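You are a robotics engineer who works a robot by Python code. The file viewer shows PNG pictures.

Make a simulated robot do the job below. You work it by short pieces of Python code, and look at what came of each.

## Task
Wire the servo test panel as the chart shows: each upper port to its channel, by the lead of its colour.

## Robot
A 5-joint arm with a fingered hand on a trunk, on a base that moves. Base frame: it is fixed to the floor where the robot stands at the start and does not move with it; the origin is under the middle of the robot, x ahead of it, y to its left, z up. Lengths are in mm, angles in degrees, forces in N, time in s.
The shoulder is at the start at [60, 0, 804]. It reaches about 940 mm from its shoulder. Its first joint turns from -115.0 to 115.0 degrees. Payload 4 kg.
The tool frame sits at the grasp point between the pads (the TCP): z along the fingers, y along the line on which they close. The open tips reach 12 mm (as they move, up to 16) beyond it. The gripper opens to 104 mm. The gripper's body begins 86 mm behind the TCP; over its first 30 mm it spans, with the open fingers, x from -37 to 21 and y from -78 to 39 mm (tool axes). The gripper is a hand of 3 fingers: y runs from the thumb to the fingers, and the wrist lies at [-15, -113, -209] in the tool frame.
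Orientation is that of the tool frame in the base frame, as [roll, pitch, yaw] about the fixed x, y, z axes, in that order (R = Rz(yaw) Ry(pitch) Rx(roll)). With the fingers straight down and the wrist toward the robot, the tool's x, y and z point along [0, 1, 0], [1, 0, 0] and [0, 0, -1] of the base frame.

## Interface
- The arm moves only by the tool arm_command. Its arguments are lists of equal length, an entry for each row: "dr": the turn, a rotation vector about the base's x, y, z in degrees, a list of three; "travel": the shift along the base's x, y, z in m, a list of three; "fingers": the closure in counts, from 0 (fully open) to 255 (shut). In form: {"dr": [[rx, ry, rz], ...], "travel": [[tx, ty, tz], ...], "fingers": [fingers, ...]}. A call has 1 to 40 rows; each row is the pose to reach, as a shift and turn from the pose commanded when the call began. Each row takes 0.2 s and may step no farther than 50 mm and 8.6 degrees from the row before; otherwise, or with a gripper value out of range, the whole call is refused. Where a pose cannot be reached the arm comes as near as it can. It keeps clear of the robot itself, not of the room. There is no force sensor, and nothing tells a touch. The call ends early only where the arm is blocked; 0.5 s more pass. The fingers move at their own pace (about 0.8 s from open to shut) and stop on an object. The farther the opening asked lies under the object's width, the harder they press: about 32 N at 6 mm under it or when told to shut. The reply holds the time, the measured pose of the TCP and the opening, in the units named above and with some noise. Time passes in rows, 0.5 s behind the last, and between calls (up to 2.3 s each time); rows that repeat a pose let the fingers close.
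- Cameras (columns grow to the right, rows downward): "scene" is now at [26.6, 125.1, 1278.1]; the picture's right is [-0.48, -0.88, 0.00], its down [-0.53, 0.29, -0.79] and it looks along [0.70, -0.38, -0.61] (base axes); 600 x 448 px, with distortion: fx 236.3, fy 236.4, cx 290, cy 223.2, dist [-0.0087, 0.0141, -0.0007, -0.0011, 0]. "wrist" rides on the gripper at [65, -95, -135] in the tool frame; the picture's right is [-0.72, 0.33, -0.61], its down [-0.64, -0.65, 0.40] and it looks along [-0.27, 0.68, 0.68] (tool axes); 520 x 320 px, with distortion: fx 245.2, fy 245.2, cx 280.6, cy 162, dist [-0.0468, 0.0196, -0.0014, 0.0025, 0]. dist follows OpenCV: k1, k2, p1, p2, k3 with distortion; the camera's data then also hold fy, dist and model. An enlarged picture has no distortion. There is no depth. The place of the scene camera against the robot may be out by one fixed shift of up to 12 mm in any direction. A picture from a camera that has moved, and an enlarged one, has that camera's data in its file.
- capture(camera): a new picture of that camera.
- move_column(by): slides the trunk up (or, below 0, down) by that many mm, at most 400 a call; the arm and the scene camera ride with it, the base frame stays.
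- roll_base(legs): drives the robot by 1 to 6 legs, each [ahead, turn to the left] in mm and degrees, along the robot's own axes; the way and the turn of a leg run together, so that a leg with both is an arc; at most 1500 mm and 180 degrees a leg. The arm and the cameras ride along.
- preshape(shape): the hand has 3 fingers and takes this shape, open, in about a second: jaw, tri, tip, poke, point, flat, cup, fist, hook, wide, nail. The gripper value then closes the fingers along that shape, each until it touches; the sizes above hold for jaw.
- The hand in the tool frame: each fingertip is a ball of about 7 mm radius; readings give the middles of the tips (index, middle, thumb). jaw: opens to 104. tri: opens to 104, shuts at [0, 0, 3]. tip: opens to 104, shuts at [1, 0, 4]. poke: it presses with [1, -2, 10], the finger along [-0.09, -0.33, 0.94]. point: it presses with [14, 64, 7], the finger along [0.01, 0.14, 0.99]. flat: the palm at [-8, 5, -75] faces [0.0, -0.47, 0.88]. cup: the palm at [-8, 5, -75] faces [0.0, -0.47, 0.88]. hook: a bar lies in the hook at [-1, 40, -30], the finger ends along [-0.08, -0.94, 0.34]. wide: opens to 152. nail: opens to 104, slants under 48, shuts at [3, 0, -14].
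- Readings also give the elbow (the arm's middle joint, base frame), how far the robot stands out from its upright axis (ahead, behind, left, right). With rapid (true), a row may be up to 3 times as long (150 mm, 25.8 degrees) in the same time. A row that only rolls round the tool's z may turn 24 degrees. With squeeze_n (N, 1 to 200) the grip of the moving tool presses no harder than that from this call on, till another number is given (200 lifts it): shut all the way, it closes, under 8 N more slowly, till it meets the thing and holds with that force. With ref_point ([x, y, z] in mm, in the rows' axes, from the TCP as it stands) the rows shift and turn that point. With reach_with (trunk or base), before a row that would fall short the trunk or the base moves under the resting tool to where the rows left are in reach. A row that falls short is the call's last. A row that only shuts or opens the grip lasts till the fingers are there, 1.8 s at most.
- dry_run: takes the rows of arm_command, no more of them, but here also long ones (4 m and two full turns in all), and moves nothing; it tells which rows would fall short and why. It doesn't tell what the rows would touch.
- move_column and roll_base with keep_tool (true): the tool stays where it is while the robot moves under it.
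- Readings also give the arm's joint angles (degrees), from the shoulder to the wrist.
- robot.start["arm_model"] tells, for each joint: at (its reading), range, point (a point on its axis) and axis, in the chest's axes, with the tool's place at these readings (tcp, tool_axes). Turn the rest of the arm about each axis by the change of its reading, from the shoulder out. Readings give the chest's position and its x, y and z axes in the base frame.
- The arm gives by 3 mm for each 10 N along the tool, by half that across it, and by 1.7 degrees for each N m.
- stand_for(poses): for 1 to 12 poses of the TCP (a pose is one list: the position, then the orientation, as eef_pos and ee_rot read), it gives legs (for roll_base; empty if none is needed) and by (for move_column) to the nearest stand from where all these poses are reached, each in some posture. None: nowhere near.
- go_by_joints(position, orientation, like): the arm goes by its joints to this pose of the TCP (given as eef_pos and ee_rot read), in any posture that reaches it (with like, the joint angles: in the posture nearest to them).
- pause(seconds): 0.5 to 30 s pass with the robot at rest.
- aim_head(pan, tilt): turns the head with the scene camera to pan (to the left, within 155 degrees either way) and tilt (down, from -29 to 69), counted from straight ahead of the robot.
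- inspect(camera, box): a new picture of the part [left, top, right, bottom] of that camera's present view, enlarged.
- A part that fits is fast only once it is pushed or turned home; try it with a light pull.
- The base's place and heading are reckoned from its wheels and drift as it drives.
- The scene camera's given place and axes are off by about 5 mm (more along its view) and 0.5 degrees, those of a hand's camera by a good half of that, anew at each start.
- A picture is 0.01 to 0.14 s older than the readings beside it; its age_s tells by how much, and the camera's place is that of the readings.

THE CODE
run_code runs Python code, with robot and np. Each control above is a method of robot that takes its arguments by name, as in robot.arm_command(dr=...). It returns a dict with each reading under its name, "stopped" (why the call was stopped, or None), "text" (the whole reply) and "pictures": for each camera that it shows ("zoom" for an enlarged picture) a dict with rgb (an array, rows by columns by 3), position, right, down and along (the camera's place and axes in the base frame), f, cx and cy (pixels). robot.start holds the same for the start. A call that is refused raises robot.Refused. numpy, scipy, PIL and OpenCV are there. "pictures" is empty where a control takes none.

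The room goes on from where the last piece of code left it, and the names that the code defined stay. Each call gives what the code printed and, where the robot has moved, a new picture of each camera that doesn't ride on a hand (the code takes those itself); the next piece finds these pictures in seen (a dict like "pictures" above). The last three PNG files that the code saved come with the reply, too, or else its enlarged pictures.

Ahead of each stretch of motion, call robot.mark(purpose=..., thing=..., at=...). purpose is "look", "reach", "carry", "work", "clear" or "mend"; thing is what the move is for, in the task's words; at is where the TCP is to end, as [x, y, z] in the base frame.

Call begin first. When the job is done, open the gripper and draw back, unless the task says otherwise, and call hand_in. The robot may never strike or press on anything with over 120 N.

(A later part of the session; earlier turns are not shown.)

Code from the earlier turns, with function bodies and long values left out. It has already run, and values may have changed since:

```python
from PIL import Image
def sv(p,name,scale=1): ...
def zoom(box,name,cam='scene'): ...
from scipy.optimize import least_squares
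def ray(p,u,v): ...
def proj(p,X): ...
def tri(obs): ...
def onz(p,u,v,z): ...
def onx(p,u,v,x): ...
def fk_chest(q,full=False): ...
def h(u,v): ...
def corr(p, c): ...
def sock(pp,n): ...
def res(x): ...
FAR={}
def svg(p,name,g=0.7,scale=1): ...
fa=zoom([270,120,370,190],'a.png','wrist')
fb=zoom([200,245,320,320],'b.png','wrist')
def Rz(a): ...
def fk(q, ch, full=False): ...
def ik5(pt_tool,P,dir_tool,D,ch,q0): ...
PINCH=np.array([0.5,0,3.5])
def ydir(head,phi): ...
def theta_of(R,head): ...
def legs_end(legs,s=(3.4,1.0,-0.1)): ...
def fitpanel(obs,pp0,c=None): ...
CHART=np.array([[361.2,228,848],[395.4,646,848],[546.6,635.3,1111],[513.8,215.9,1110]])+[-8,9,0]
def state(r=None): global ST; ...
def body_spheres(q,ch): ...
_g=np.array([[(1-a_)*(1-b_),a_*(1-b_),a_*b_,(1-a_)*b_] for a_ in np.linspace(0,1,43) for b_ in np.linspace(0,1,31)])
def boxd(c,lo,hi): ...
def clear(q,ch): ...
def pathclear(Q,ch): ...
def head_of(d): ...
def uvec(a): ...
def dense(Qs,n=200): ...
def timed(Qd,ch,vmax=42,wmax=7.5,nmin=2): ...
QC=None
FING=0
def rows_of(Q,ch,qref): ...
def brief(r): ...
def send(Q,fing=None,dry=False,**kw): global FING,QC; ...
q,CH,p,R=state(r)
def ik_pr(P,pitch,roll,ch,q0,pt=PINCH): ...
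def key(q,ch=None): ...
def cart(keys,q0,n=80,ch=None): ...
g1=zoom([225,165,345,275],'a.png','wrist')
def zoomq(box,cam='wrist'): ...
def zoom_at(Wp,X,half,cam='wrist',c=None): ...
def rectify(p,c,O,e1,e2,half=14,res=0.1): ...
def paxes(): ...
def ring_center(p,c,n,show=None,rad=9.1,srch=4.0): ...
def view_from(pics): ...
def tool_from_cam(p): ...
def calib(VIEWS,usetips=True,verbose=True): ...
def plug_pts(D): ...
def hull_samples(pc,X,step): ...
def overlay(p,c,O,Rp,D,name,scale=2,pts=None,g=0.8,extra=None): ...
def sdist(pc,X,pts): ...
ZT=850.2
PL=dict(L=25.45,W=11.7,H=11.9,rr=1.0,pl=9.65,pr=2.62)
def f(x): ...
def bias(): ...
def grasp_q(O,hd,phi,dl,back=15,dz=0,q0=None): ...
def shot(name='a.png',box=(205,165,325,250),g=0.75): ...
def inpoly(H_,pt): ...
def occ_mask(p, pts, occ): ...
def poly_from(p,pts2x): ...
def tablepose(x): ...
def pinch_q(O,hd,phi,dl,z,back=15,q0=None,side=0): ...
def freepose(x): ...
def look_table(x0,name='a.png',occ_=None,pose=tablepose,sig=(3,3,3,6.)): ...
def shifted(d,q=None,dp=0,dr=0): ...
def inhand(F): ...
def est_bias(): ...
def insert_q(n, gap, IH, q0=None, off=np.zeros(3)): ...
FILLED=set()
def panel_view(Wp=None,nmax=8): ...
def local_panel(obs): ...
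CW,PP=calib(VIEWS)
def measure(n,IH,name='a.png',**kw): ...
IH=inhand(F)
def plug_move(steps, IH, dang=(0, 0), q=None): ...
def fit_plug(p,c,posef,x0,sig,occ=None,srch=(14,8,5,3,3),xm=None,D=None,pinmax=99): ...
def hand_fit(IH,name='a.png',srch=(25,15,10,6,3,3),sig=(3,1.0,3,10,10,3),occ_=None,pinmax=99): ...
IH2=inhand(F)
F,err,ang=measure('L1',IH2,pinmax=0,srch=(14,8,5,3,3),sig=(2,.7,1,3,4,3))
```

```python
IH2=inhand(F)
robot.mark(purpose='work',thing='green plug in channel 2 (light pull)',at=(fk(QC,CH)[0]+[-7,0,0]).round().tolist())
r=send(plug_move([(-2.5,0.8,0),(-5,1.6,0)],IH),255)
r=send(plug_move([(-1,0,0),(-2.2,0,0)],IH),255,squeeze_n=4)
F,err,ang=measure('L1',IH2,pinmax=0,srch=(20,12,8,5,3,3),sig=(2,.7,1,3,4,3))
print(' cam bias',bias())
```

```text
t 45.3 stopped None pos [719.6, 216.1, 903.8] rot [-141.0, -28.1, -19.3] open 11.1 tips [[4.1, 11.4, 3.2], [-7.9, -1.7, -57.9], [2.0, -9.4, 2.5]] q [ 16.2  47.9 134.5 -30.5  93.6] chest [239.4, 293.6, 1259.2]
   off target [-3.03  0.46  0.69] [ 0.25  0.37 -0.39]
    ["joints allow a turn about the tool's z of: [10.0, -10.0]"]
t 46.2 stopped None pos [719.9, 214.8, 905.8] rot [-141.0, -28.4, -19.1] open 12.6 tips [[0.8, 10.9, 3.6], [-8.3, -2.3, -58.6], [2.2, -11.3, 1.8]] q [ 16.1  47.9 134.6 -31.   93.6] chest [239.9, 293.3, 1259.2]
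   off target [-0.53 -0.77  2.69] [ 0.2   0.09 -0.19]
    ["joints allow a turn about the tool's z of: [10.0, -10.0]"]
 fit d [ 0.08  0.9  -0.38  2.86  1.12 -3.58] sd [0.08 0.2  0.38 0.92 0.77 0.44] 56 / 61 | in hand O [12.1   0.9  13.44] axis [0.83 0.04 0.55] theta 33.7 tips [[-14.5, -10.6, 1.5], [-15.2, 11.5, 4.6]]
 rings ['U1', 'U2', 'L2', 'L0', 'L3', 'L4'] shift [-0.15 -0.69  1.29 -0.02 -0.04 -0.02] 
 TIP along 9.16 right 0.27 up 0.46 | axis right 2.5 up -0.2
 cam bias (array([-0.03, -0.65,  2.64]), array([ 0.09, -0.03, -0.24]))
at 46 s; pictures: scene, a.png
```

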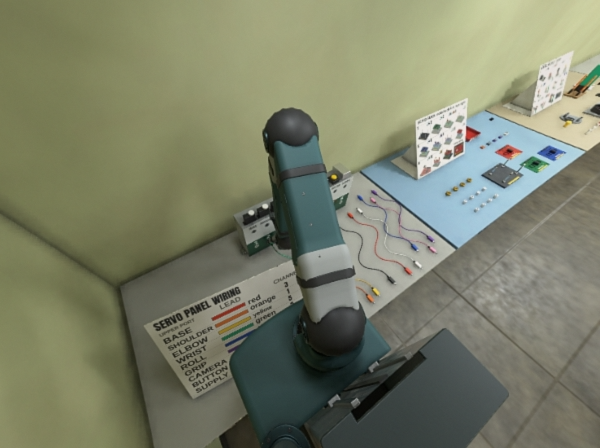

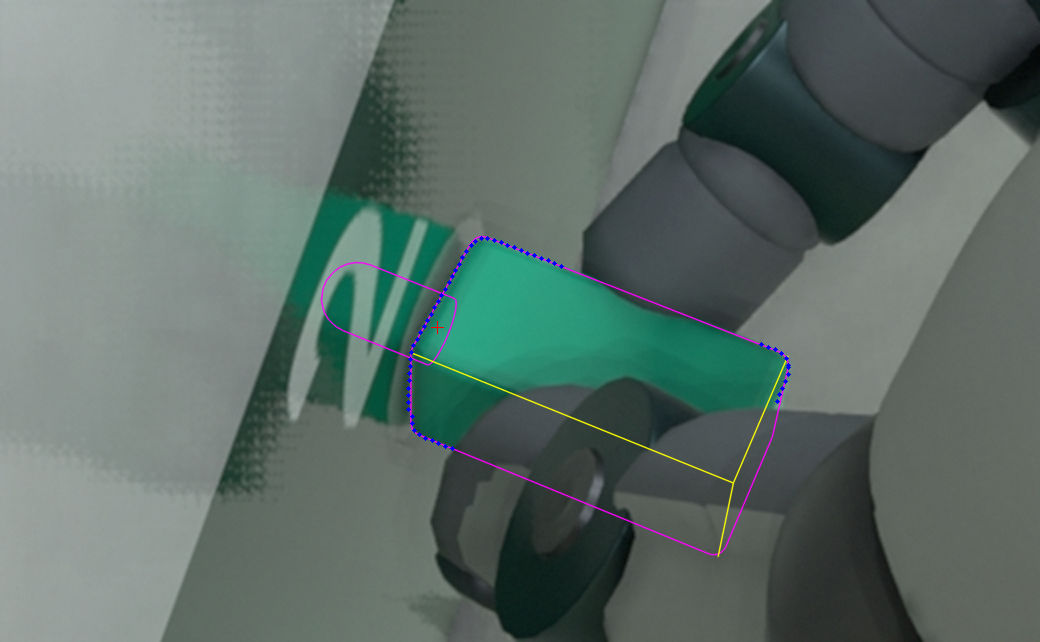

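```python
IH2=inhand(F)
r=send(plug_move([(-1.6,0,0)],IH),255)
F,err,ang=measure('L1',IH2,pinmax=0,srch=(20,12,8,5,3,3),sig=(2,.7,1,3,4,3))
print(' cam bias',bias())
```

```text
t 46.9 stopped None pos [719.0, 215.0, 904.1] rot [-141.1, -28.4, -19.2] open 14.0 tips [[1.3, 11.9, 3.1], [-8.5, -3.5, -53.1], [3.0, -12.2, 2.4]] q [ 16.1  48.  134.7 -31.1  93.5] chest [238.9, 292.4, 1259.3]
   off target [ 0.16 -0.52  0.99] [ 0.16  0.12 -0.34]
    ["joints allow a turn about the tool's z of: [10.0, -10.0]"]
 fit d [ 0.73  0.2   0.32  0.88 -0.16  0.23] sd [0.09 0.21 0.37 0.88 0.72 0.43] 60 / 64 | in hand O [12.91  0.65 13.57] axis [0.83 0.03 0.55] theta 33.6 tips [[-15.1, -11.8, 2.0], [-14.9, 12.3, 4.1]]
 rings ['U1', 'U2', 'L2', 'L0', 'L3', 'L4'] shift [ 0.24 -0.47  0.3   0.06  0.02 -0.03] 
 TIP along 9.12 right 0.29 up 0.21 | axis right 2.5 up -0.0
 cam bias (array([ 1.2 , -0.43,  1.2 ]), array([ 0.19,  0.06, -0.27]))
at 47 s; pictures: scene, a.png
```

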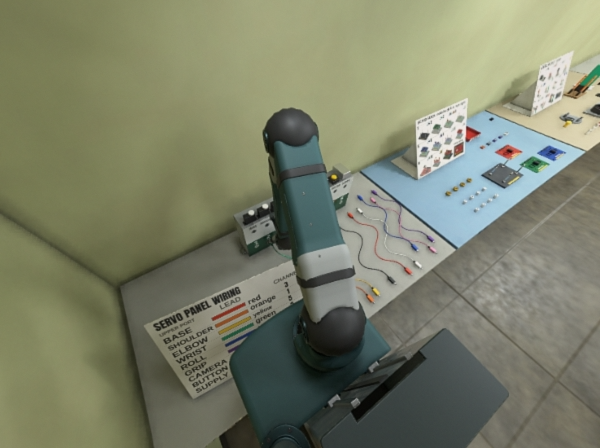

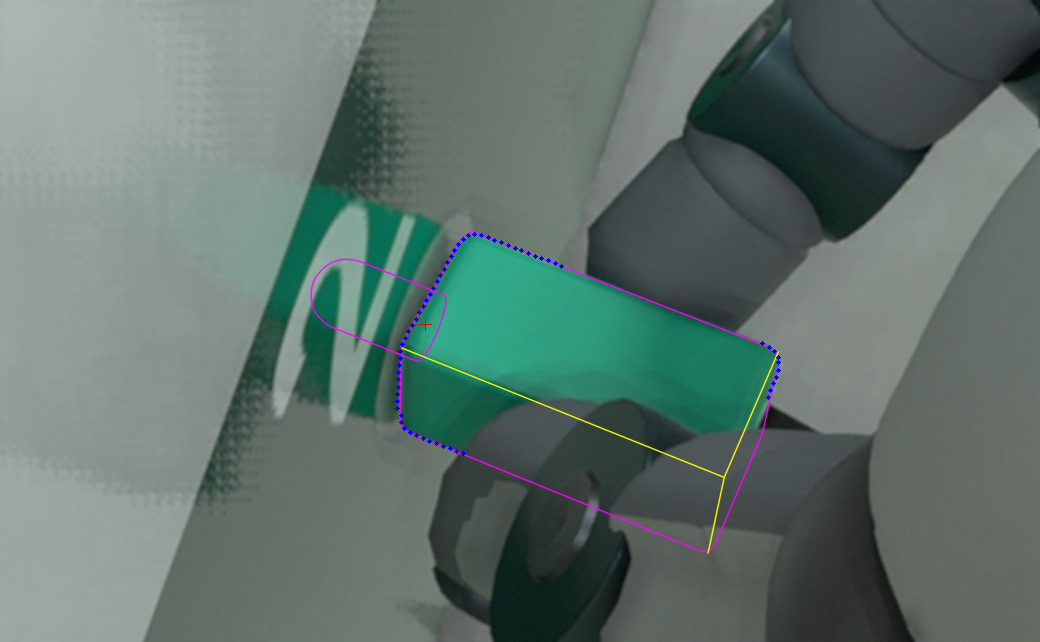

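```python
FILLED.add('L1')
BI=np.array([-0.7,0.2,2.0])
TP={n:(A-PL['pl']*uvec(head_of(A-B))+[3,-1.5,0],head_of(A-B)) for n,(A,B) in FAR.items()}  # front-face middle, heading
ZP=858.3
def solve_dl(O,hd,theta,phi=-1.5,back=15.5,q0=None):
    dl=0.
    for it in range(6):
        q=pinch_q(O,hd,phi,dl,ZP,back,q0);t=theta_of(fk(q,CH)[1],hd+dl)
        q2=pinch_q(O,hd,phi,dl+.5,ZP,back,q);t2=theta_of(fk(q2,CH)[1],hd+dl+.5)
        dl+=np.clip((theta-t)/((t2-t)/.5),-8,8)
    return dl
Q_FAR=np.array([40,60,120,-55,52.])
O,hd=TP['orange'];dl=solve_dl(O,hd,35.5,q0=Q_FAR);print(O,hd,dl)
qg=pinch_q(O,hd,-1.5,dl,ZP,15.5,Q_FAR);print(qg,clear(qg,CH))
def go(keys,fing,vmax=35,wmax=7,minclear=(10,8),opening_rows=0,dry=False,**kw):
    Qd=cart([key(QC)]+list(keys),QC,60+20*len(keys));Q=timed(Qd,CH,vmax=vmax,wmax=wmax);pcl=pathclear(Qd[::3],CH);print(len(Q),'rows',pcl)
    if dry: return Qd
    assert pcl['chart'][0]>minclear[0] and pcl['panel'][0]>minclear[1]
    f=fing if not np.isscalar(fing) else [fing]*(len(Q)+opening_rows)
    if opening_rows: Q=np.vstack([[QC]*opening_rows,Q])
    return send(Q,f,**kw)
def away(d=22):
    p,R=fk(QC,CH);return key(QC)+np.r_[-d*R[:,2],0,0]
kpre=key(qg)+[-2,1,40,0,0]
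ka=away(24);km=(ka+kpre)/2+[0,0,18,0,0]
robot.mark(purpose='clear',thing='green plug in channel 2',at=ka[:3].round().tolist())
r=send([QC],[196],squeeze_n=15)
robot.mark(purpose='reach',thing='orange lead, far plug',at=kpre[:3].round().tolist())
r=go([ka,km,kpre],196)
W=robot.capture(camera='wrist')['pictures']['wrist'];svg(W,'w.png',0.8,2)
S=robot.capture(camera='scene')['pictures']['scene']
z=zoom_at(S,sock(PP,'L1')+[-40,-20,0],70,'scene');svg(z,'s.png',0.75,1.5)
```

```text
[696.84  23.03 853.72] 2.317933067726883 10.789072631317119
[ 41.09  64.2  126.87 -61.7   48.66] {'chart': (77.3, 'fore'), 'panel': (57.9, 'idx'), 'table': (10.1, 'thumb')}
t 48.2 stopped None pos [717.9, 216.7, 903.6] rot [-141.1, -28.4, -19.1] open 24.0 tips [[0.0, 19.3, 3.9], [-9.0, -4.4, -48.1], [0.1, -20.1, 3.3]] q [ 16.1  47.9 134.8 -31.2  93.6] chest [238.7, 292.6, 1259.3]
   off target [-0.94  1.18  0.49] [ 0.16  0.12 -0.24]
    ["joints allow a turn about the tool's z of: [10.0, -10.0]"]
9 rows {'chart': (20.9, 'fore'), 'panel': (18.3, 'idx'), 'table': (37.5, 'idx')}
t 50.4 stopped None pos [677.9, 23.2, 899.9] rot [178.2, -35.4, 14.0] open 23.6 tips [[0.0, 19.3, 3.9], [-8.4, -4.0, -48.2], [0.1, -20.1, 3.3]] q [ 41.1  56.3 131.9 -58.7  48.6] chest [238.8, 292.4, 1259.3]
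   off target [0.24 0.48 1.04] [ 0.01  0.09 -0.09]
    ["joints allow a turn about the tool's z of: [0.0, 0.0]"]
at 50 s; pictures: scene, w.png, s.png
```

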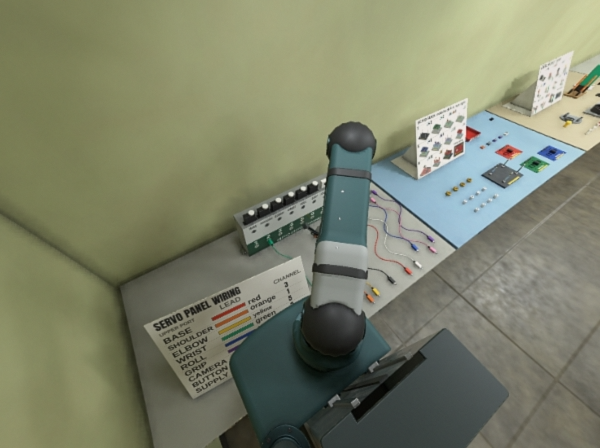

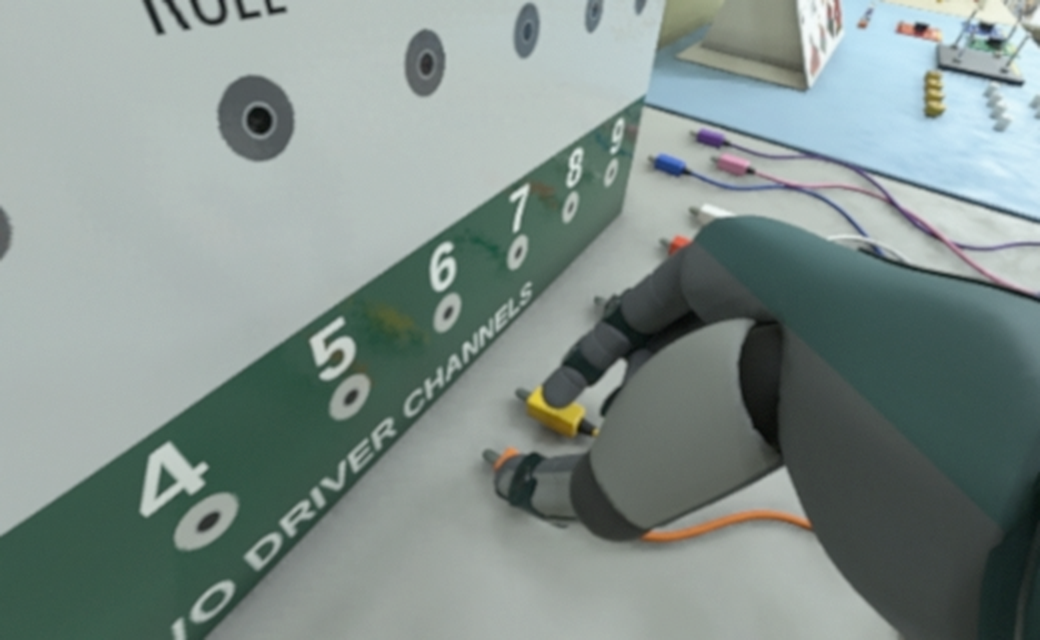

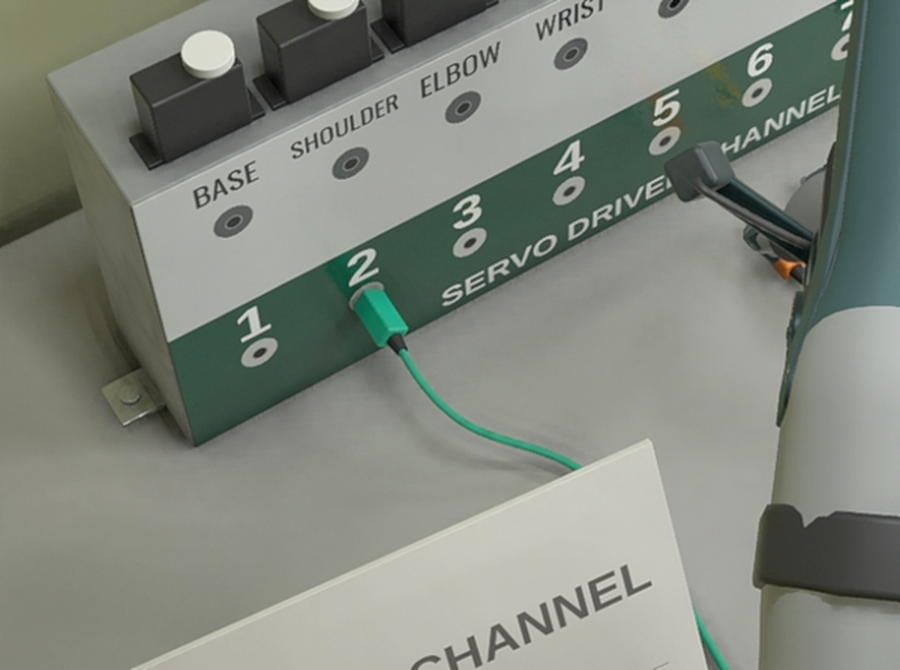

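```python
k=zoomq((225,185,315,250));
occO=[poly_from(k,[(330,560),(335,480),(380,440),(450,425),(700,430),(1000,400),(1000,640),(330,640)])]
svg(k,'b.png',0.75,2)
occg1=[poly_from(g1,[(440,150),(445,120),(495,78),(560,0),(720,0),(600,135),(560,175),(500,205),(455,190)])]
Fo=fit_plug(g1,CW,tablepose,[698,22,856,2.3],np.array([3,3,.3,4.]),occg1,srch=(25,15,10,6,3,3));print(Fo['x'],Fo['sd'],Fo['inl'],Fo['n'])
Fg=fit_plug(g1,CW,tablepose,[695,69.5,856,2.3],np.array([3,3,.3,4.]),[poly_from(g1,[(280,470),(310,400),(360,378),(420,388),(450,402),(600,380),(600,640)])],srch=(15,10,6,3,3));print(Fg['x'],Fg['sd'],Fg['inl'],Fg['n'])
overlay(k,CW,Fo['O'],Fo['R'],PL,'a.png');print(bias())
```

```text
[698.22  22.48 856.02   2.36] [0.09 0.14 0.29 0.33] 52 58
[695.37  69.29 855.97   2.04] [0.08 0.07 0.28 0.15] 98 99
(array([ 1.59, -0.66,  2.47]), array([0.07, 0.05, 0.16]))
at 50 s; pictures: b.png, a.png
```

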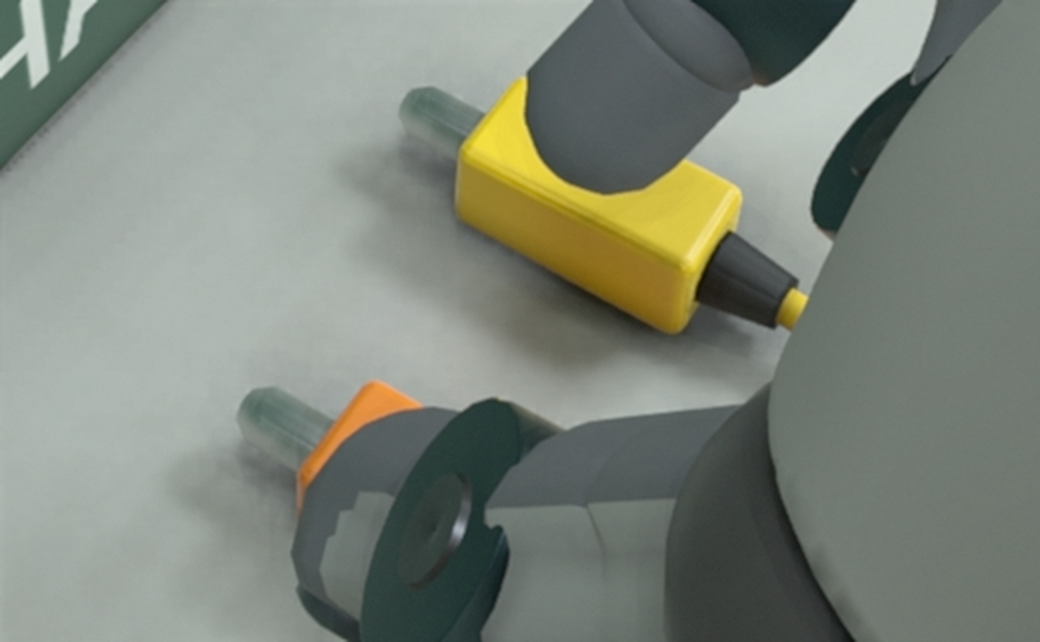

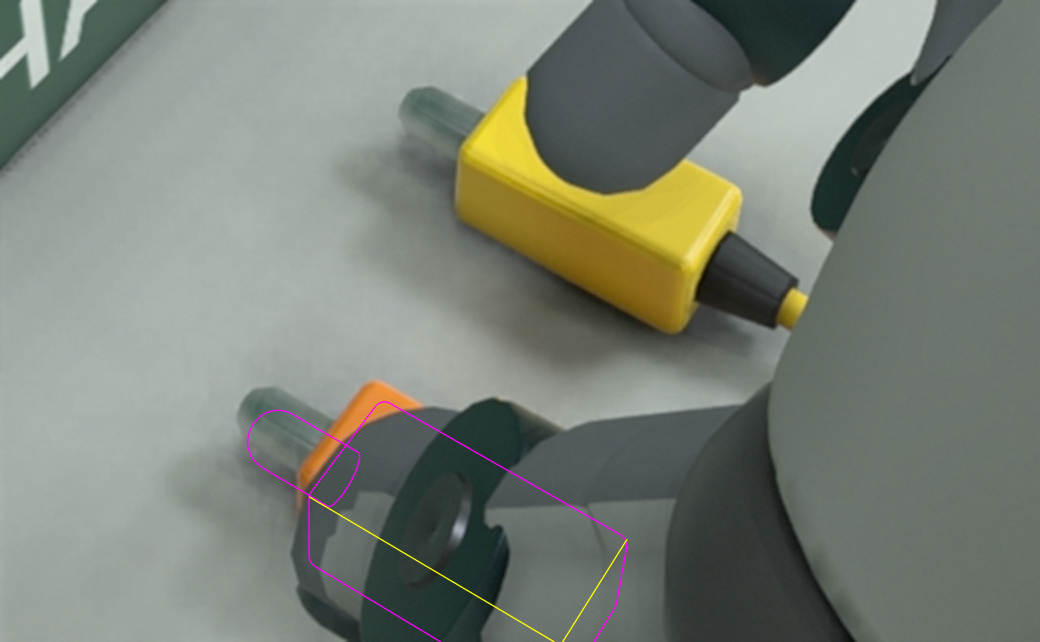

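```python
def localize():
    # returns camera correction for the present pose, and sets BI (true minus model)
    global BI
    obs=panel_view();assert len(obs)>=3,len(obs)
    def f(x):
        c=CW+np.r_[x[:3],0,0,0,x[3:]];out=[]
        for p,n,u_,v_ in obs: out+=list((proj(corr(p,c),sock(PP,n))[0]-(u_,v_))/(0.25+p['f']*0.0003))
        return np.r_[out,x[:3]/3,x[3:]/0.1]
    s=least_squares(f,np.zeros(6),loss='soft_l1');c=CW+np.r_[s.x[:3],0,0,0,s.x[3:]]
    pt,Rt=tool_from_cam(obs[0][0]);pc=corr(obs[0][0],c);p0=corr(obs[0][0],CW)
    B0=np.stack([p0['right'],p0['down'],p0['along']],1);B1=np.stack([pc['right'],pc['down'],pc['along']],1)
    ptt=pc['position']+B1@B0.T@(pt-p0['position'])
    BI=ptt-fk(QC,CH)[0];print(' localize',[o[1] for o in obs],s.x,'BI',BI)
    return c
c=localize()
occI=[poly_from(k,[(520,75),(585,0),(860,0),(745,95),(690,165),(645,195),(590,198),(540,165),(520,120)])]
occT=[poly_from(k,[(290,560),(297,505),(325,460),(370,418),(420,405),(500,395),(760,400),(1000,400),(1000,640),(290,640)])]
Fy=fit_plug(k,c,tablepose,[706,-14,857,1],np.array([3,3,3,4.]),occI,srch=(35,25,15,10,6,3,3));print(Fy['x'],Fy['sd'],Fy['inl'],Fy['n'])
Fo=fit_plug(k,c,tablepose,[698.2,22.5,Fy['x'][2],2.36],np.array([3,3,.1,.4]),occT,srch=(25,15,10,6,3,3));print(Fo['x'],Fo['sd'],Fo['inl'],Fo['n'])
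a_=overlay(k,c,Fo['O'],Fo['R'],PL,None,pts=Fo['pts']);b_=overlay(k,c,Fy['O'],Fy['R'],PL,None,pts=Fy['pts'])
a_[:350]=b_[:350];Image.fromarray(a_).save('a.png')
```

```text
localize ['U4', 'U5', 'L3', 'L4', 'U6', 'L5', 'L6', 'L7'] [-0.71  0.52 -0.65 -0.05  0.08 -0.03] BI [ 0.6  -0.21  1.74]
[707.02 -13.76 856.66   1.91] [0.18 0.32 0.5  0.18] 101 102
[698.8   22.3  856.66   2.  ] [0.06 0.06 0.1  0.33] 55 58
at 50 s; pictures: a.png
```

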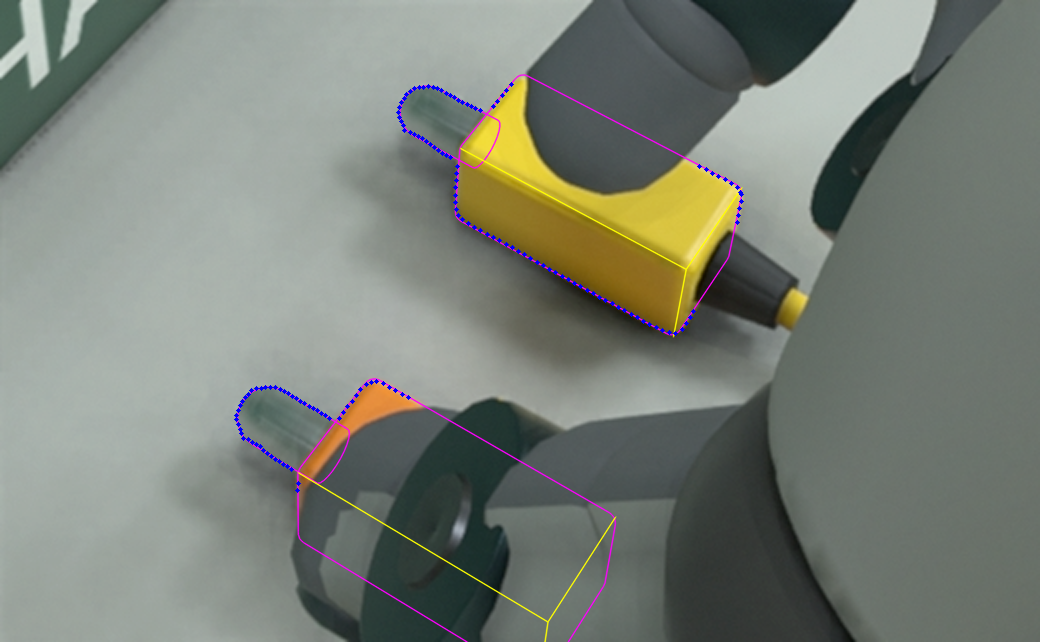

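```python
ZA=856.7;TP['yellow']=(Fy['O'],Fy['x'][3]);TP['orange']=(Fo['O'],2.2)
def descend_pinch(name,O,hd,dl,phi=-1.5,back=15.5,cop=203,via=None,close=True,zp=None,side=0):
    qg=pinch_q(O,hd,phi,dl,zp or ZP,back,side=side);kg=key(qg);print('theta %.1f'%theta_of(fk(qg,CH)[1],hd+dl),'dl %.1f'%dl,qg)
    keys=[key(QC)]+(via if via is not None else [kg+[0,0,13,0,0]])+[kg]
    Qd=cart(keys,QC,50);Q=timed(Qd,CH,vmax=14,wmax=5);print(pathclear(Qd[::5],CH))
    f=np.linspace(FING,cop,3)[1:].round().tolist()+[cop]*(len(Q)-2)
    if close: Q=np.vstack([Q,[qg]*4]);f=f+[cop+5,220,238,255]
    robot.mark(purpose='reach',thing=name,at=fk(qg,CH)[0].round().tolist())
    return send(Q,f,squeeze_n=6)
def ih_guess(theta=None):
    p,R=fk(QC,CH);y=R[:,1];u=np.cross([0,0,1.],y);u/=np.linalg.norm(u);Rp=Rz(head_of(u))
    O=p+R@PINCH+15.5*u-[0,0,2.8];return R.T@(O-p),R.T@Rp
O,hd=TP['orange'];dl=solve_dl(O,hd,35.0)
r=descend_pinch('orange lead, far plug',O,hd,dl)
F=hand_fit(ih_guess(),srch=(35,25,15,10,6,3,3),sig=(3,2,2,6,4,8));IH=inhand(F)
```

```text
theta 35.0 dl 11.3 [ 41.05  63.9  126.78 -61.02  48.14]
{'chart': (73.5, 'fore'), 'panel': (56.9, 'idx'), 'table': (13.7, 'thumb')}
t 53.1 stopped None pos [679.6, 23.0, 861.2] rot [178.0, -34.9, 14.6] open 18.2 tips [[1.2, 11.5, 2.9], [-7.6, -1.7, -57.4], [2.3, -11.3, 1.8]] q [ 41.1  63.8 126.9 -61.2  48.1] chest [238.6, 292.7, 1259.3]
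   off target [-0.74  1.59  2.06] [-0.16  0.05 -0.04]
    ["joints allow a turn about the tool's z of: [0.0, 0.0]"]
 fit d [ 0.13 -0.1   1.46 -3.59 -0.4  -8.38] sd [0.12 0.34 0.49 0.84 0.53 0.36] 97 / 99 | in hand O [12.47  2.25 13.38] axis [0.81 0.15 0.56] theta 34.6 tips [[-13.7, -11.5, 1.8], [-16.8, 11.1, 4.2]]
at 53 s; pictures: scene, a.png
```

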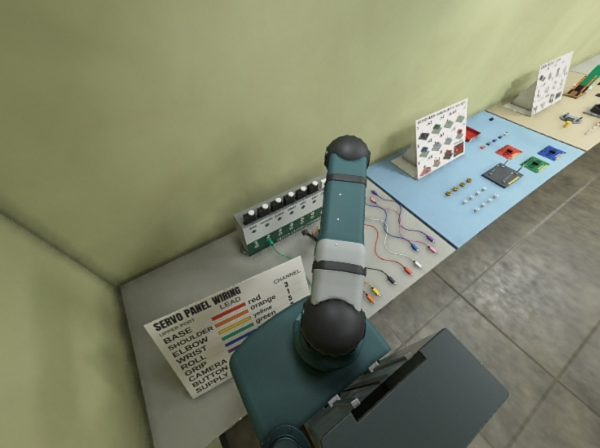

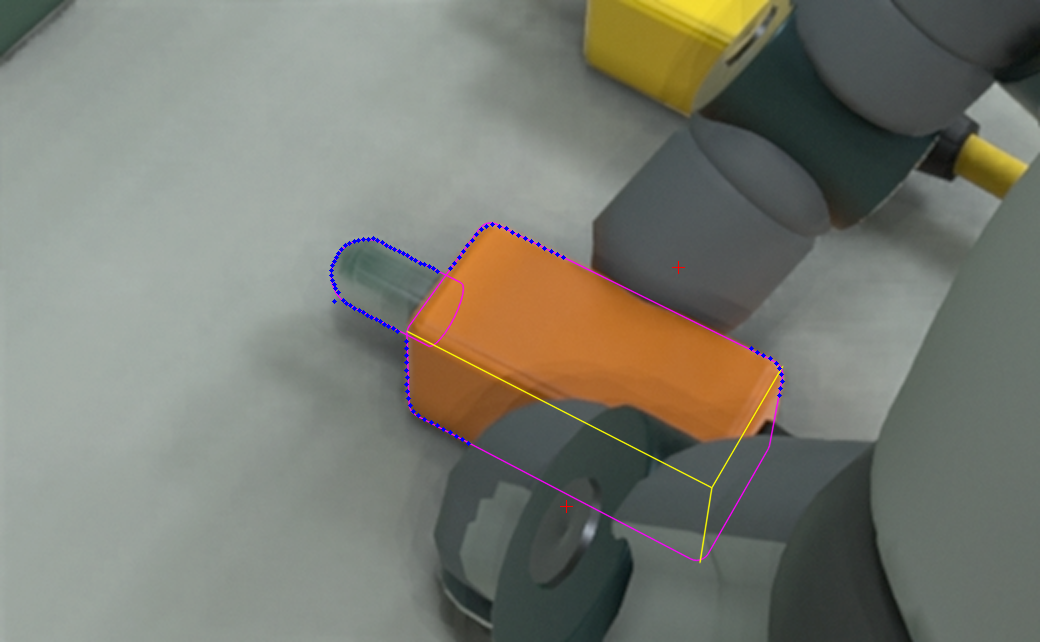

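```python
kk=zoomq((235,105,405,275));
pt,Rt=tool_from_cam(kk);pc=corr(kk,CW)
def on_xt(p,u_,v_,xt):
    pt,Rt=tool_from_cam(p);o,d=ray(corr(p,CW),u_,v_);o=Rt.T@(o-pt);d=Rt.T@d;return o+d*(xt-o[0])/d[0]
svg(kk,'a.png',0.55,2.5)
print('open: DIP',on_xt(fa,(222+.5)/1.5-.5,(212+.5)/1.5-.5,10),'PIP',on_xt(fa,330/1.5,140/1.5,11.5),'thumb IP',on_xt(fb,298/1.5,208/1.5,10))
z=zoom_at(S,fk(QC,CH)[0],50,'scene');svg(z,'s.png',0.6,1.5)
```

```text
open: DIP [ 10.    54.28 -10.9 ] PIP [ 11.5   50.39 -32.11] thumb IP [ 10.   -53.14 -17.46]
at 53 s; pictures: a.png, s.png
```

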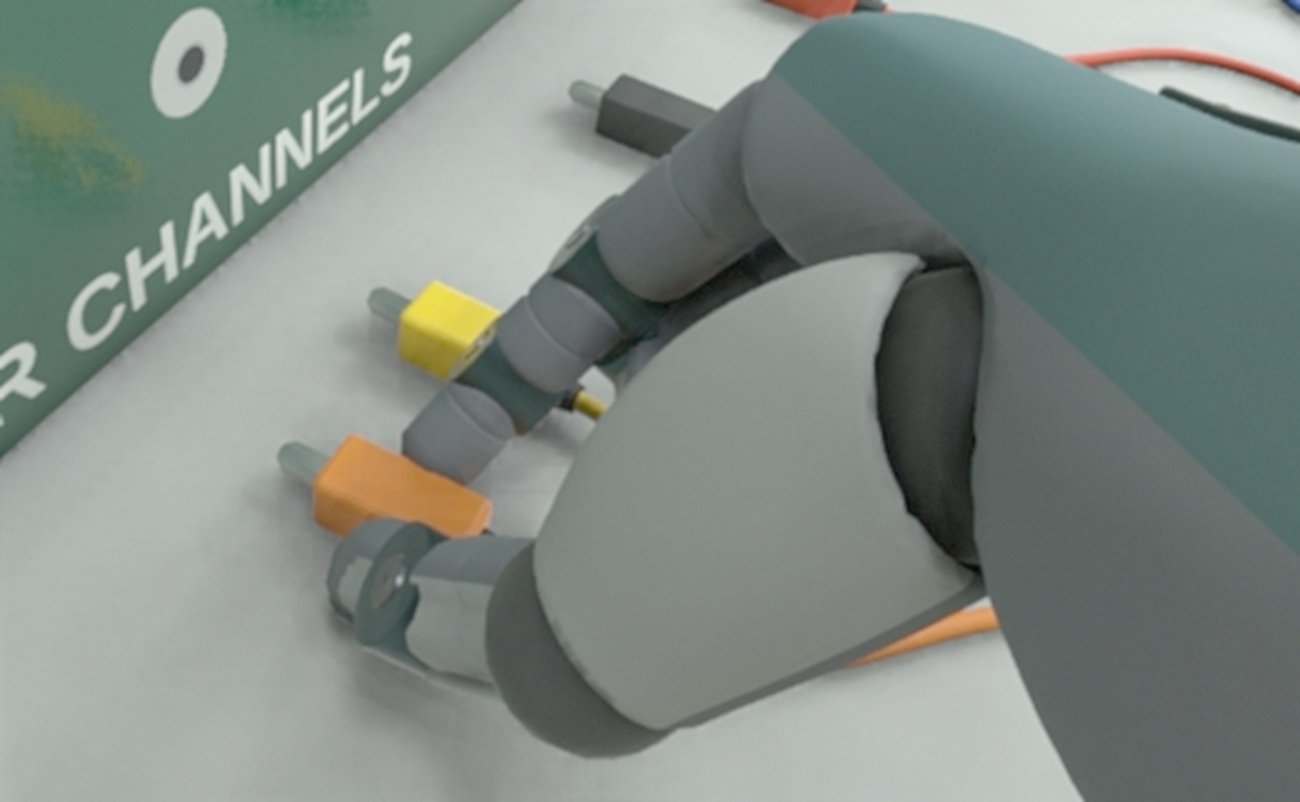

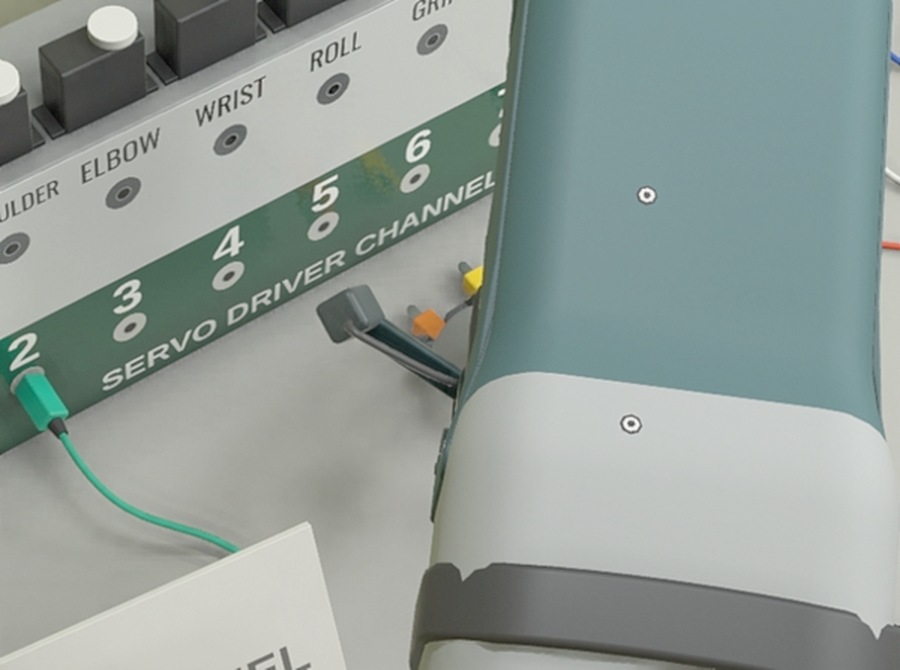

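```python
c25=lambda u_,v_:((u_+.5)/2.5-.5,(v_+.5)/2.5-.5)
print('DIP',on_xt(kk,*c25(478,352),10),'PIP',on_xt(kk,*c25(580,237),11.5),'thumb IP',on_xt(kk,*c25(388,580),10),'thumb MP',on_xt(kk,*c25(600,640),0),'prox',on_xt(kk,*c25(720,170),4),'base',on_xt(kk,*c25(830,150),4))
HAND=[('tipI',(1,11.5,3),7.5),('dip',(1.5,22,-7),9),('midI',(2,29,-15),9),('pip',(2.5,36,-23),10),('prox',(4,36,-38),10.5),('prox',(5,35,-52),11),('mcp',(4,30,-68),15),('mcp',(-12,28,-68),15),
      ('midF',(-13,30,-48),10.5),('midF',(-12,22,-32),10),('midF',(-10,6,-36),9),('midF',(-9,-3,-48),8),
      ('tipT',(0,-11.3,2),8),('tip',(0,-26,-11),10),('thumb',(0,-36,-26),10),('thumb',(0,-42,-42),14),('thumb',(0,-45,-62),19),
      ('wrist',(-15,-92,-181),40),('wrist',(-15,-71,-153),40),('palm',(-10,-45,-118),36),('palm',(-8,-50,-100),30),('palm',(-8,-15,-100),30),('palm',(-8,12,-95),28),('cam',(66,-96,-138),15),('cam',(40,-75,-130),9)]
def body_spheres(q,ch):
    p,R,pts=fk(q,ch,True);S=[]
    sh,el,wr=pts[1],pts[2],pts[3]
    for t in np.linspace(0,1,8): S.append(('upper',sh+(el-sh)*t,60))
    for t in np.linspace(0,1,9): S.append(('fore',el+(wr-el)*t,55-12*t))
    for n,v,r_ in HAND: S.append((n,p+R@np.array(v,float),r_))
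    return S
def clear(q,ch,skip=()):
    CP=_g@CHART;out={};Rp=Rz(PP[3]);u=uvec(PP[3])
    PS=[(sock(PP,n)-a_*u+[0,0,dz],r_) for n in FILLED if n not in skip for a_,dz,r_ in ((6,0,7.5),(13,0,7.5),(20,0,7.5),(29,0,4),(38,-1,2.5))]
    for n,c,r_ in body_spheres(q,ch):
        l=Rp.T@(c-PP[:3])
        L=[('chart',np.linalg.norm(CP-c,axis=1).min()),('panel',min(boxd(l,(0,-260,-50),(70,260,141)),boxd(l,(6,-250,140),(60,250,182)))),('table',c[2]-ZT)]
        if PS: L.append(('plugs',min(np.linalg.norm(c-a_)-b_ for a_,b_ in PS)))
        for k,d in L:
            if k not in out or d-r_<out[k][0]: out[k]=(round(float(d-r_),1),n)
    return out
def pathclear(Q,ch,skip=()):
    out={}
    for q in Q:
        for k,v in clear(q,ch,skip).items():
            if k not in out or v[0]<out[k][0]: out[k]=v
    return out
IHG=(np.array([11.4,0.2,14.4]),np.array([[.816,0,.577],[0,-1,0],[.577,0,-.816]]).T)
for I_ in (IHG,IH):
  for gap in (6,-10):
    q_=insert_q('L0',gap,I_,q0=np.array([10,48,137,-35,100.]));print(q_,clear(q_,CH))
p_,R_=fk(q_,CH)
for n,v,r_ in HAND[:12]: print(n,p_+R_@np.array(v)-sock(PP,'L1'),r_)
```

```text
DIP [ 10.    19.57 -12.36] PIP [ 11.5   32.76 -31.99] thumb IP [ 10.   -22.86 -15.4 ] thumb MP [  0.   -31.96 -47.24] prox [  4.    43.47 -50.55] base [  4.    31.48 -71.46]
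[  8.99  48.2  138.7  -34.8  101.83] {'chart': (19.7, 'fore'), 'panel': (23.8, 'tipI'), 'table': (35.3, 'dip'), 'plugs': (1.1, 'pip')}
[  8.59  48.23 136.13 -32.23 102.28] {'chart': (35.4, 'fore'), 'panel': (7.8, 'tipI'), 'table': (35.2, 'dip'), 'plugs': (-4.4, 'prox')}
[  9.35  50.54 139.78 -43.31  92.97] {'chart': (9.5, 'fore'), 'panel': (22.6, 'tipI'), 'table': (36.1, 'dip'), 'plugs': (-1.9, 'pip')}
[  8.94  50.38 137.29 -40.62  93.46] {'chart': (24.5, 'fore'), 'panel': (6.6, 'tipI'), 'table': (36.0, 'dip'), 'plugs': (-6.3, 'pip')}
tipI [-15.62  43.97  -6.13] 7.5
dip [-18.8   29.87  -4.93] 9
midI [-21.51  19.72  -3.18] 9
pip [-24.22   9.58  -1.42] 10
prox [-31.13   1.35   9.15] 10.5
prox [-38.08  -5.43  19.33] 11
mcp [-48.46  -9.62  31.85] 15
mcp [-61.96  -5.16  24.22] 15
midF [-51.57   3.98   9.61] 10.5
midF [-43.46  18.94   4.  ] 10
midF [-46.79  29.73  16.19] 9
midF [-54.06  30.64  29.32] 8
at 53 s; pictures: none, as the robot has not moved
```

```python
HAND=[('tipI',(1,11.5,3),7.3),('dip',(1.5,19.6,-12.4),7),('midI',(2,26,-22),7),('pip',(2.5,32.8,-32),8),('prox',(3,35,-42),7.5),('prox',(4,37,-52),8),('mcp',(4,32,-70),14),('mcp',(-12,30,-70),14),
      ('midF',(-13,28,-50),8),('midF',(-12,19,-33),8),('midF',(-10,5,-38),7),('midF',(-9,-3,-52),7.5),
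      ('tipT',(0,-11.3,2),8),('ipT',(0,-23,-15.4),9),('thumb',(0,-28,-31),8.5),('thumb',(0,-32,-47),13),('thumb',(0,-38,-65),17),
      ('wrist',(-15,-92,-181),40),('wrist',(-15,-71,-153),40),('palm',(-10,-45,-118),36),('palm',(-8,-50,-100),30),('palm',(-8,-15,-100),30),('palm',(-8,12,-95),28),('cam',(66,-96,-138),15),('cam',(40,-75,-130),9)]
for gap in (6,-10):
    q_=insert_q('L0',gap,IHG,q0=np.array([10,48,137,-35,100.]));print(q_,clear(q_,CH))
qs=insert_q('L0',6,IHG,q0=np.array([10,48,137,-35,100.]));ks=key(qs);k0=key(QC)
def mix(a,b,t,xyz=None):
    k=a*(1-t)+b*t
    if xyz is not None: k[:3]=xyz
    return k
kover=mix(k0,ks,.95,[708,268,935])
keys=[k0+[0,1,14,0,0],mix(k0,ks,.3,[697,100,925]),mix(k0,ks,.75,[708,210,945]),kover]
go(keys,255,dry=True)
robot.mark(purpose='carry',thing='orange lead, far plug to channel 1',at=fk(qs,CH)[0].round().tolist())
r=go(keys,255,vmax=30,opening_rows=1,squeeze_n=15)
F=hand_fit(IH,srch=(35,25,15,10,6,3,3),sig=(3,2,2,6,8,8));IH=inhand(F)
```

```text
[  8.99  48.2  138.7  -34.8  101.83] {'chart': (19.7, 'fore'), 'panel': (24.0, 'tipI'), 'table': (36.6, 'tipI'), 'plugs': (5.9, 'pip')}
[  8.59  48.23 136.13 -32.23 102.28] {'chart': (35.4, 'fore'), 'panel': (8.0, 'tipI'), 'table': (36.6, 'tipI'), 'plugs': (-0.4, 'pip')}
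11 rows {'chart': (16.0, 'fore'), 'panel': (21.0, 'tipI'), 'table': (-1.0, 'tipT'), 'plugs': (24.3, 'tipI')}
12 rows {'chart': (16.0, 'fore'), 'panel': (21.0, 'tipI'), 'table': (-1.0, 'tipT'), 'plugs': (24.3, 'tipI')}
t 56.2 stopped None pos [705.0, 266.8, 938.4] rot [-137.9, -28.5, -19.0] open 10.0 tips [[1.4, 12.3, 4.0], [-7.6, -3.5, -58.8], [1.2, -10.8, 3.5]] q [  9.4  41.2 141.5 -31.6  99.3] chest [238.7, 292.6, 1259.3]
   off target [-0.65  0.48  1.36] [ 0.08  0.11 -0.21]
    ["joints allow a turn about the tool's z of: [0.0, -20.0]"]
 fit d [ 0.65 -0.22 -1.42  0.55  0.23  4.76] sd [0.14 0.25 0.45 0.87 0.54 0.35] 101 / 102 | in hand O [12.22  1.37 15.04] axis [0.82 0.06 0.57] theta 34.9 tips [[-14.5, -11.9, 2.5], [-16.4, 11.1, 3.5]]
at 56 s; pictures: scene, a.png
```

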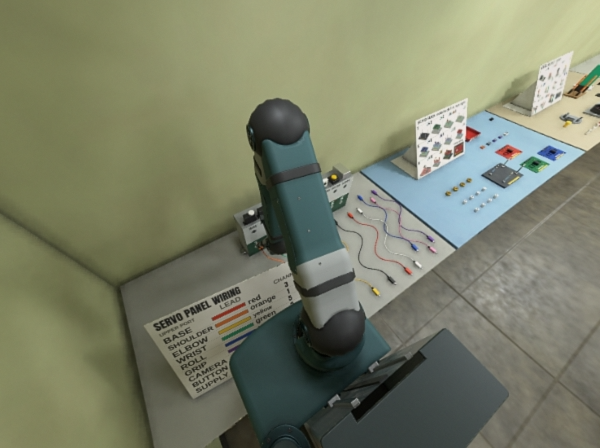

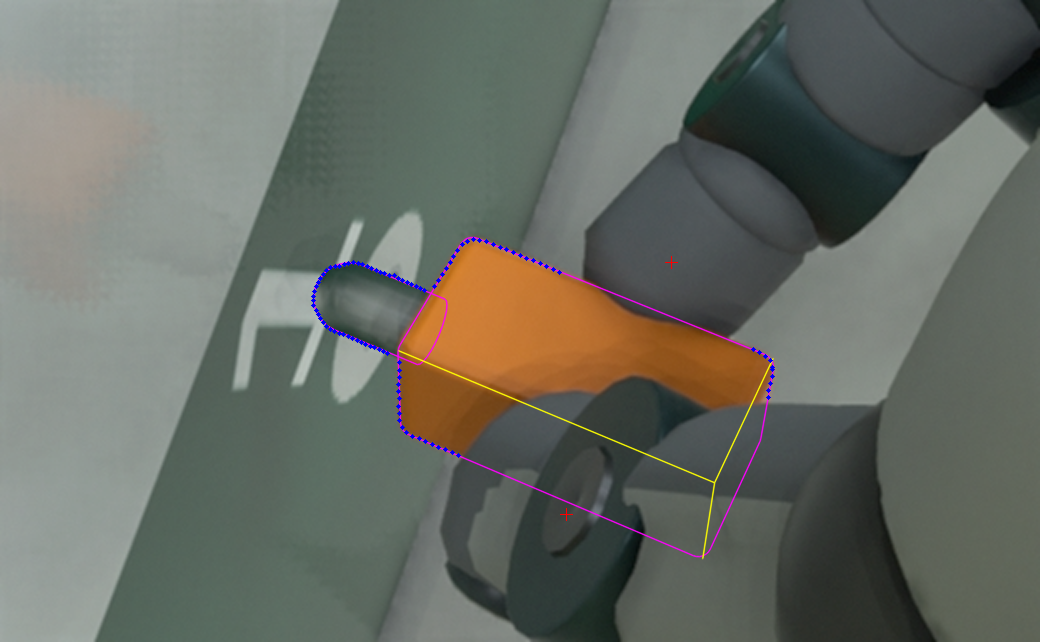

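```python
c=localize()
qs=insert_q('L0',4,IH);print(clear(qs,CH),clear(insert_q('L0',-9.5,IH),CH))
r=go([key(qs)],255,vmax=18,minclear=(8,8))
F,err,ang=measure('L0',IH);IH=inhand(F)
S=robot.capture(camera='scene')['pictures']['scene']
z=zoom_at(S,sock(PP,'L0'),40,'scene');svg(z,'s.png',0.75,1.5)
```

```text
localize ['U0', 'U1', 'U2', 'L0', 'L2', 'L3'] [ 0.23 -0.99 -0.24 -0.02  0.    0.18] BI [-1.07 -0.1   1.34]
{'chart': (17.0, 'fore'), 'panel': (20.7, 'tipI'), 'table': (37.7, 'tipI'), 'plugs': (2.9, 'pip')} {'chart': (30.2, 'fore'), 'panel': (7.2, 'tipI'), 'table': (37.6, 'tipI'), 'plugs': (-1.2, 'pip')}
4 rows {'chart': (16.6, 'fore'), 'panel': (20.7, 'tipI'), 'table': (38.1, 'tipI'), 'plugs': (3.1, 'pip')}
t 57.3 stopped None pos [704.9, 269.1, 904.8] rot [-138.2, -29.6, -17.6] open 10.0 tips [[1.4, 12.3, 4.0], [-7.6, -3.5, -58.8], [1.2, -10.8, 3.5]] q [  9.1  48.8 139.  -37.8  98.3] chest [238.9, 292.6, 1259.3]
   off target [-0.56  0.54  1.54] [ 0.16  0.18 -0.11]
    ["joints allow a turn about the tool's z of: [0.0, -20.0]"]
 fit d [ 0.07 -0.2  -0.33 -1.15 -1.44  1.1 ] sd [0.13 0.26 0.45 0.85 0.63 0.4 ] 96 / 103 | in hand O [12.29  1.28 15.05] axis [0.83 0.04 0.55] theta 33.5 tips [[-14.7, -11.8, 2.6], [-16.1, 11.2, 4.0]]
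 rings ['U0', 'U1', 'L0', 'L2', 'L3'] shift [ 0.24  0.32 -0.54  0.01 -0.07  0.04] 
 TIP along -3.12 right -0.56 up 0.55 | axis right -0.0 up 1.9
at 57 s; pictures: scene, a.png, s.png
```

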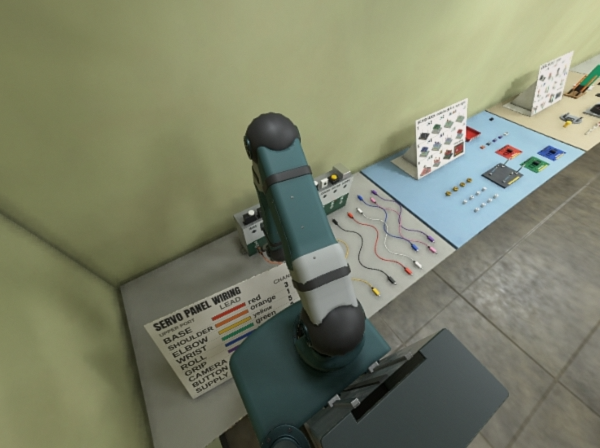

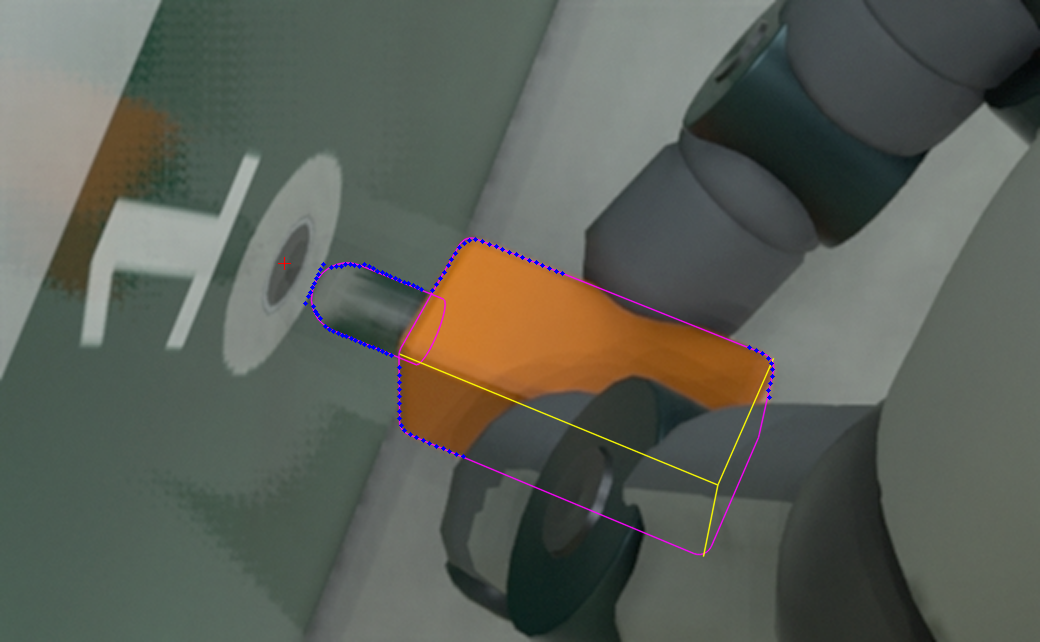

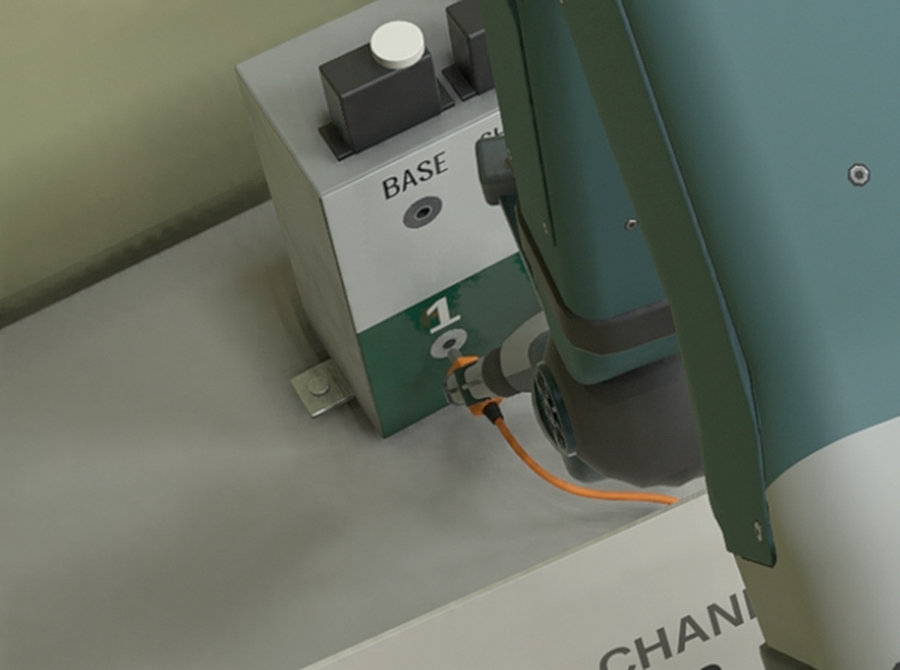

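```python
def press(n,err,dang=(0,0),extra=4.5,label=''):
    tot=-err[0]+9.4+extra;st=list(np.arange(2.2,tot-1,2.6))+[tot]
    robot.mark(purpose='work',thing=label,at=(fk(QC,CH)[0]+[tot,0,0]).round().tolist())
    b0=BI.copy()
    r=send(plug_move([(a_,-err[1],-err[2]) for a_ in st],IH,dang=dang),255)
    F,e2,a2=measure(n,IH,pinmax=0,srch=(20,14,8,5,3,3),sig=(2,.7,1,3,4,3))
    print(' cam bias',bias()[0],'free was',b0)
    return F,e2,a2
F,err,ang=press('L0',np.array([-3.3,-0.5,0.0]),label='orange plug into channel 1')
```

```text
t 59.1 stopped None pos [719.3, 269.2, 905.4] rot [-138.2, -29.4, -17.6] open 9.6 tips [[0.8, 11.0, 3.5], [-7.6, -3.5, -58.8], [-0.1, -9.3, 2.0]] q [  8.9  48.6 136.7 -35.1  98.5] chest [238.1, 291.6, 1259.1]
   off target [-3.37  0.55  2.15] [ 0.01  0.36 -0.12]
    ["joints allow a turn about the tool's z of: [0.0, -20.0]"]
 fit d [-1.98 -0.44  0.09  1.31  1.76  2.  ] sd [0.09 0.2  0.36 0.95 0.64 0.41] 58 / 59 | in hand O [10.43  1.13 14.26] axis [0.82 0.01 0.58] theta 35.4 tips [[-14.0, -10.1, 3.0], [-15.8, 10.2, 4.2]]
 rings ['U0', 'U1', 'L0', 'L2', 'L3'] shift [ 0.62 -0.58 -0.6  -0.04  0.   -0.02] 
 TIP along 7.48 right -0.05 up 0.04 | axis right -2.6 up 1.2
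 cam bias [-4.12 -0.98  0.73] free was [-1.07 -0.1   1.34]
at 59 s; pictures: scene, a.png
```

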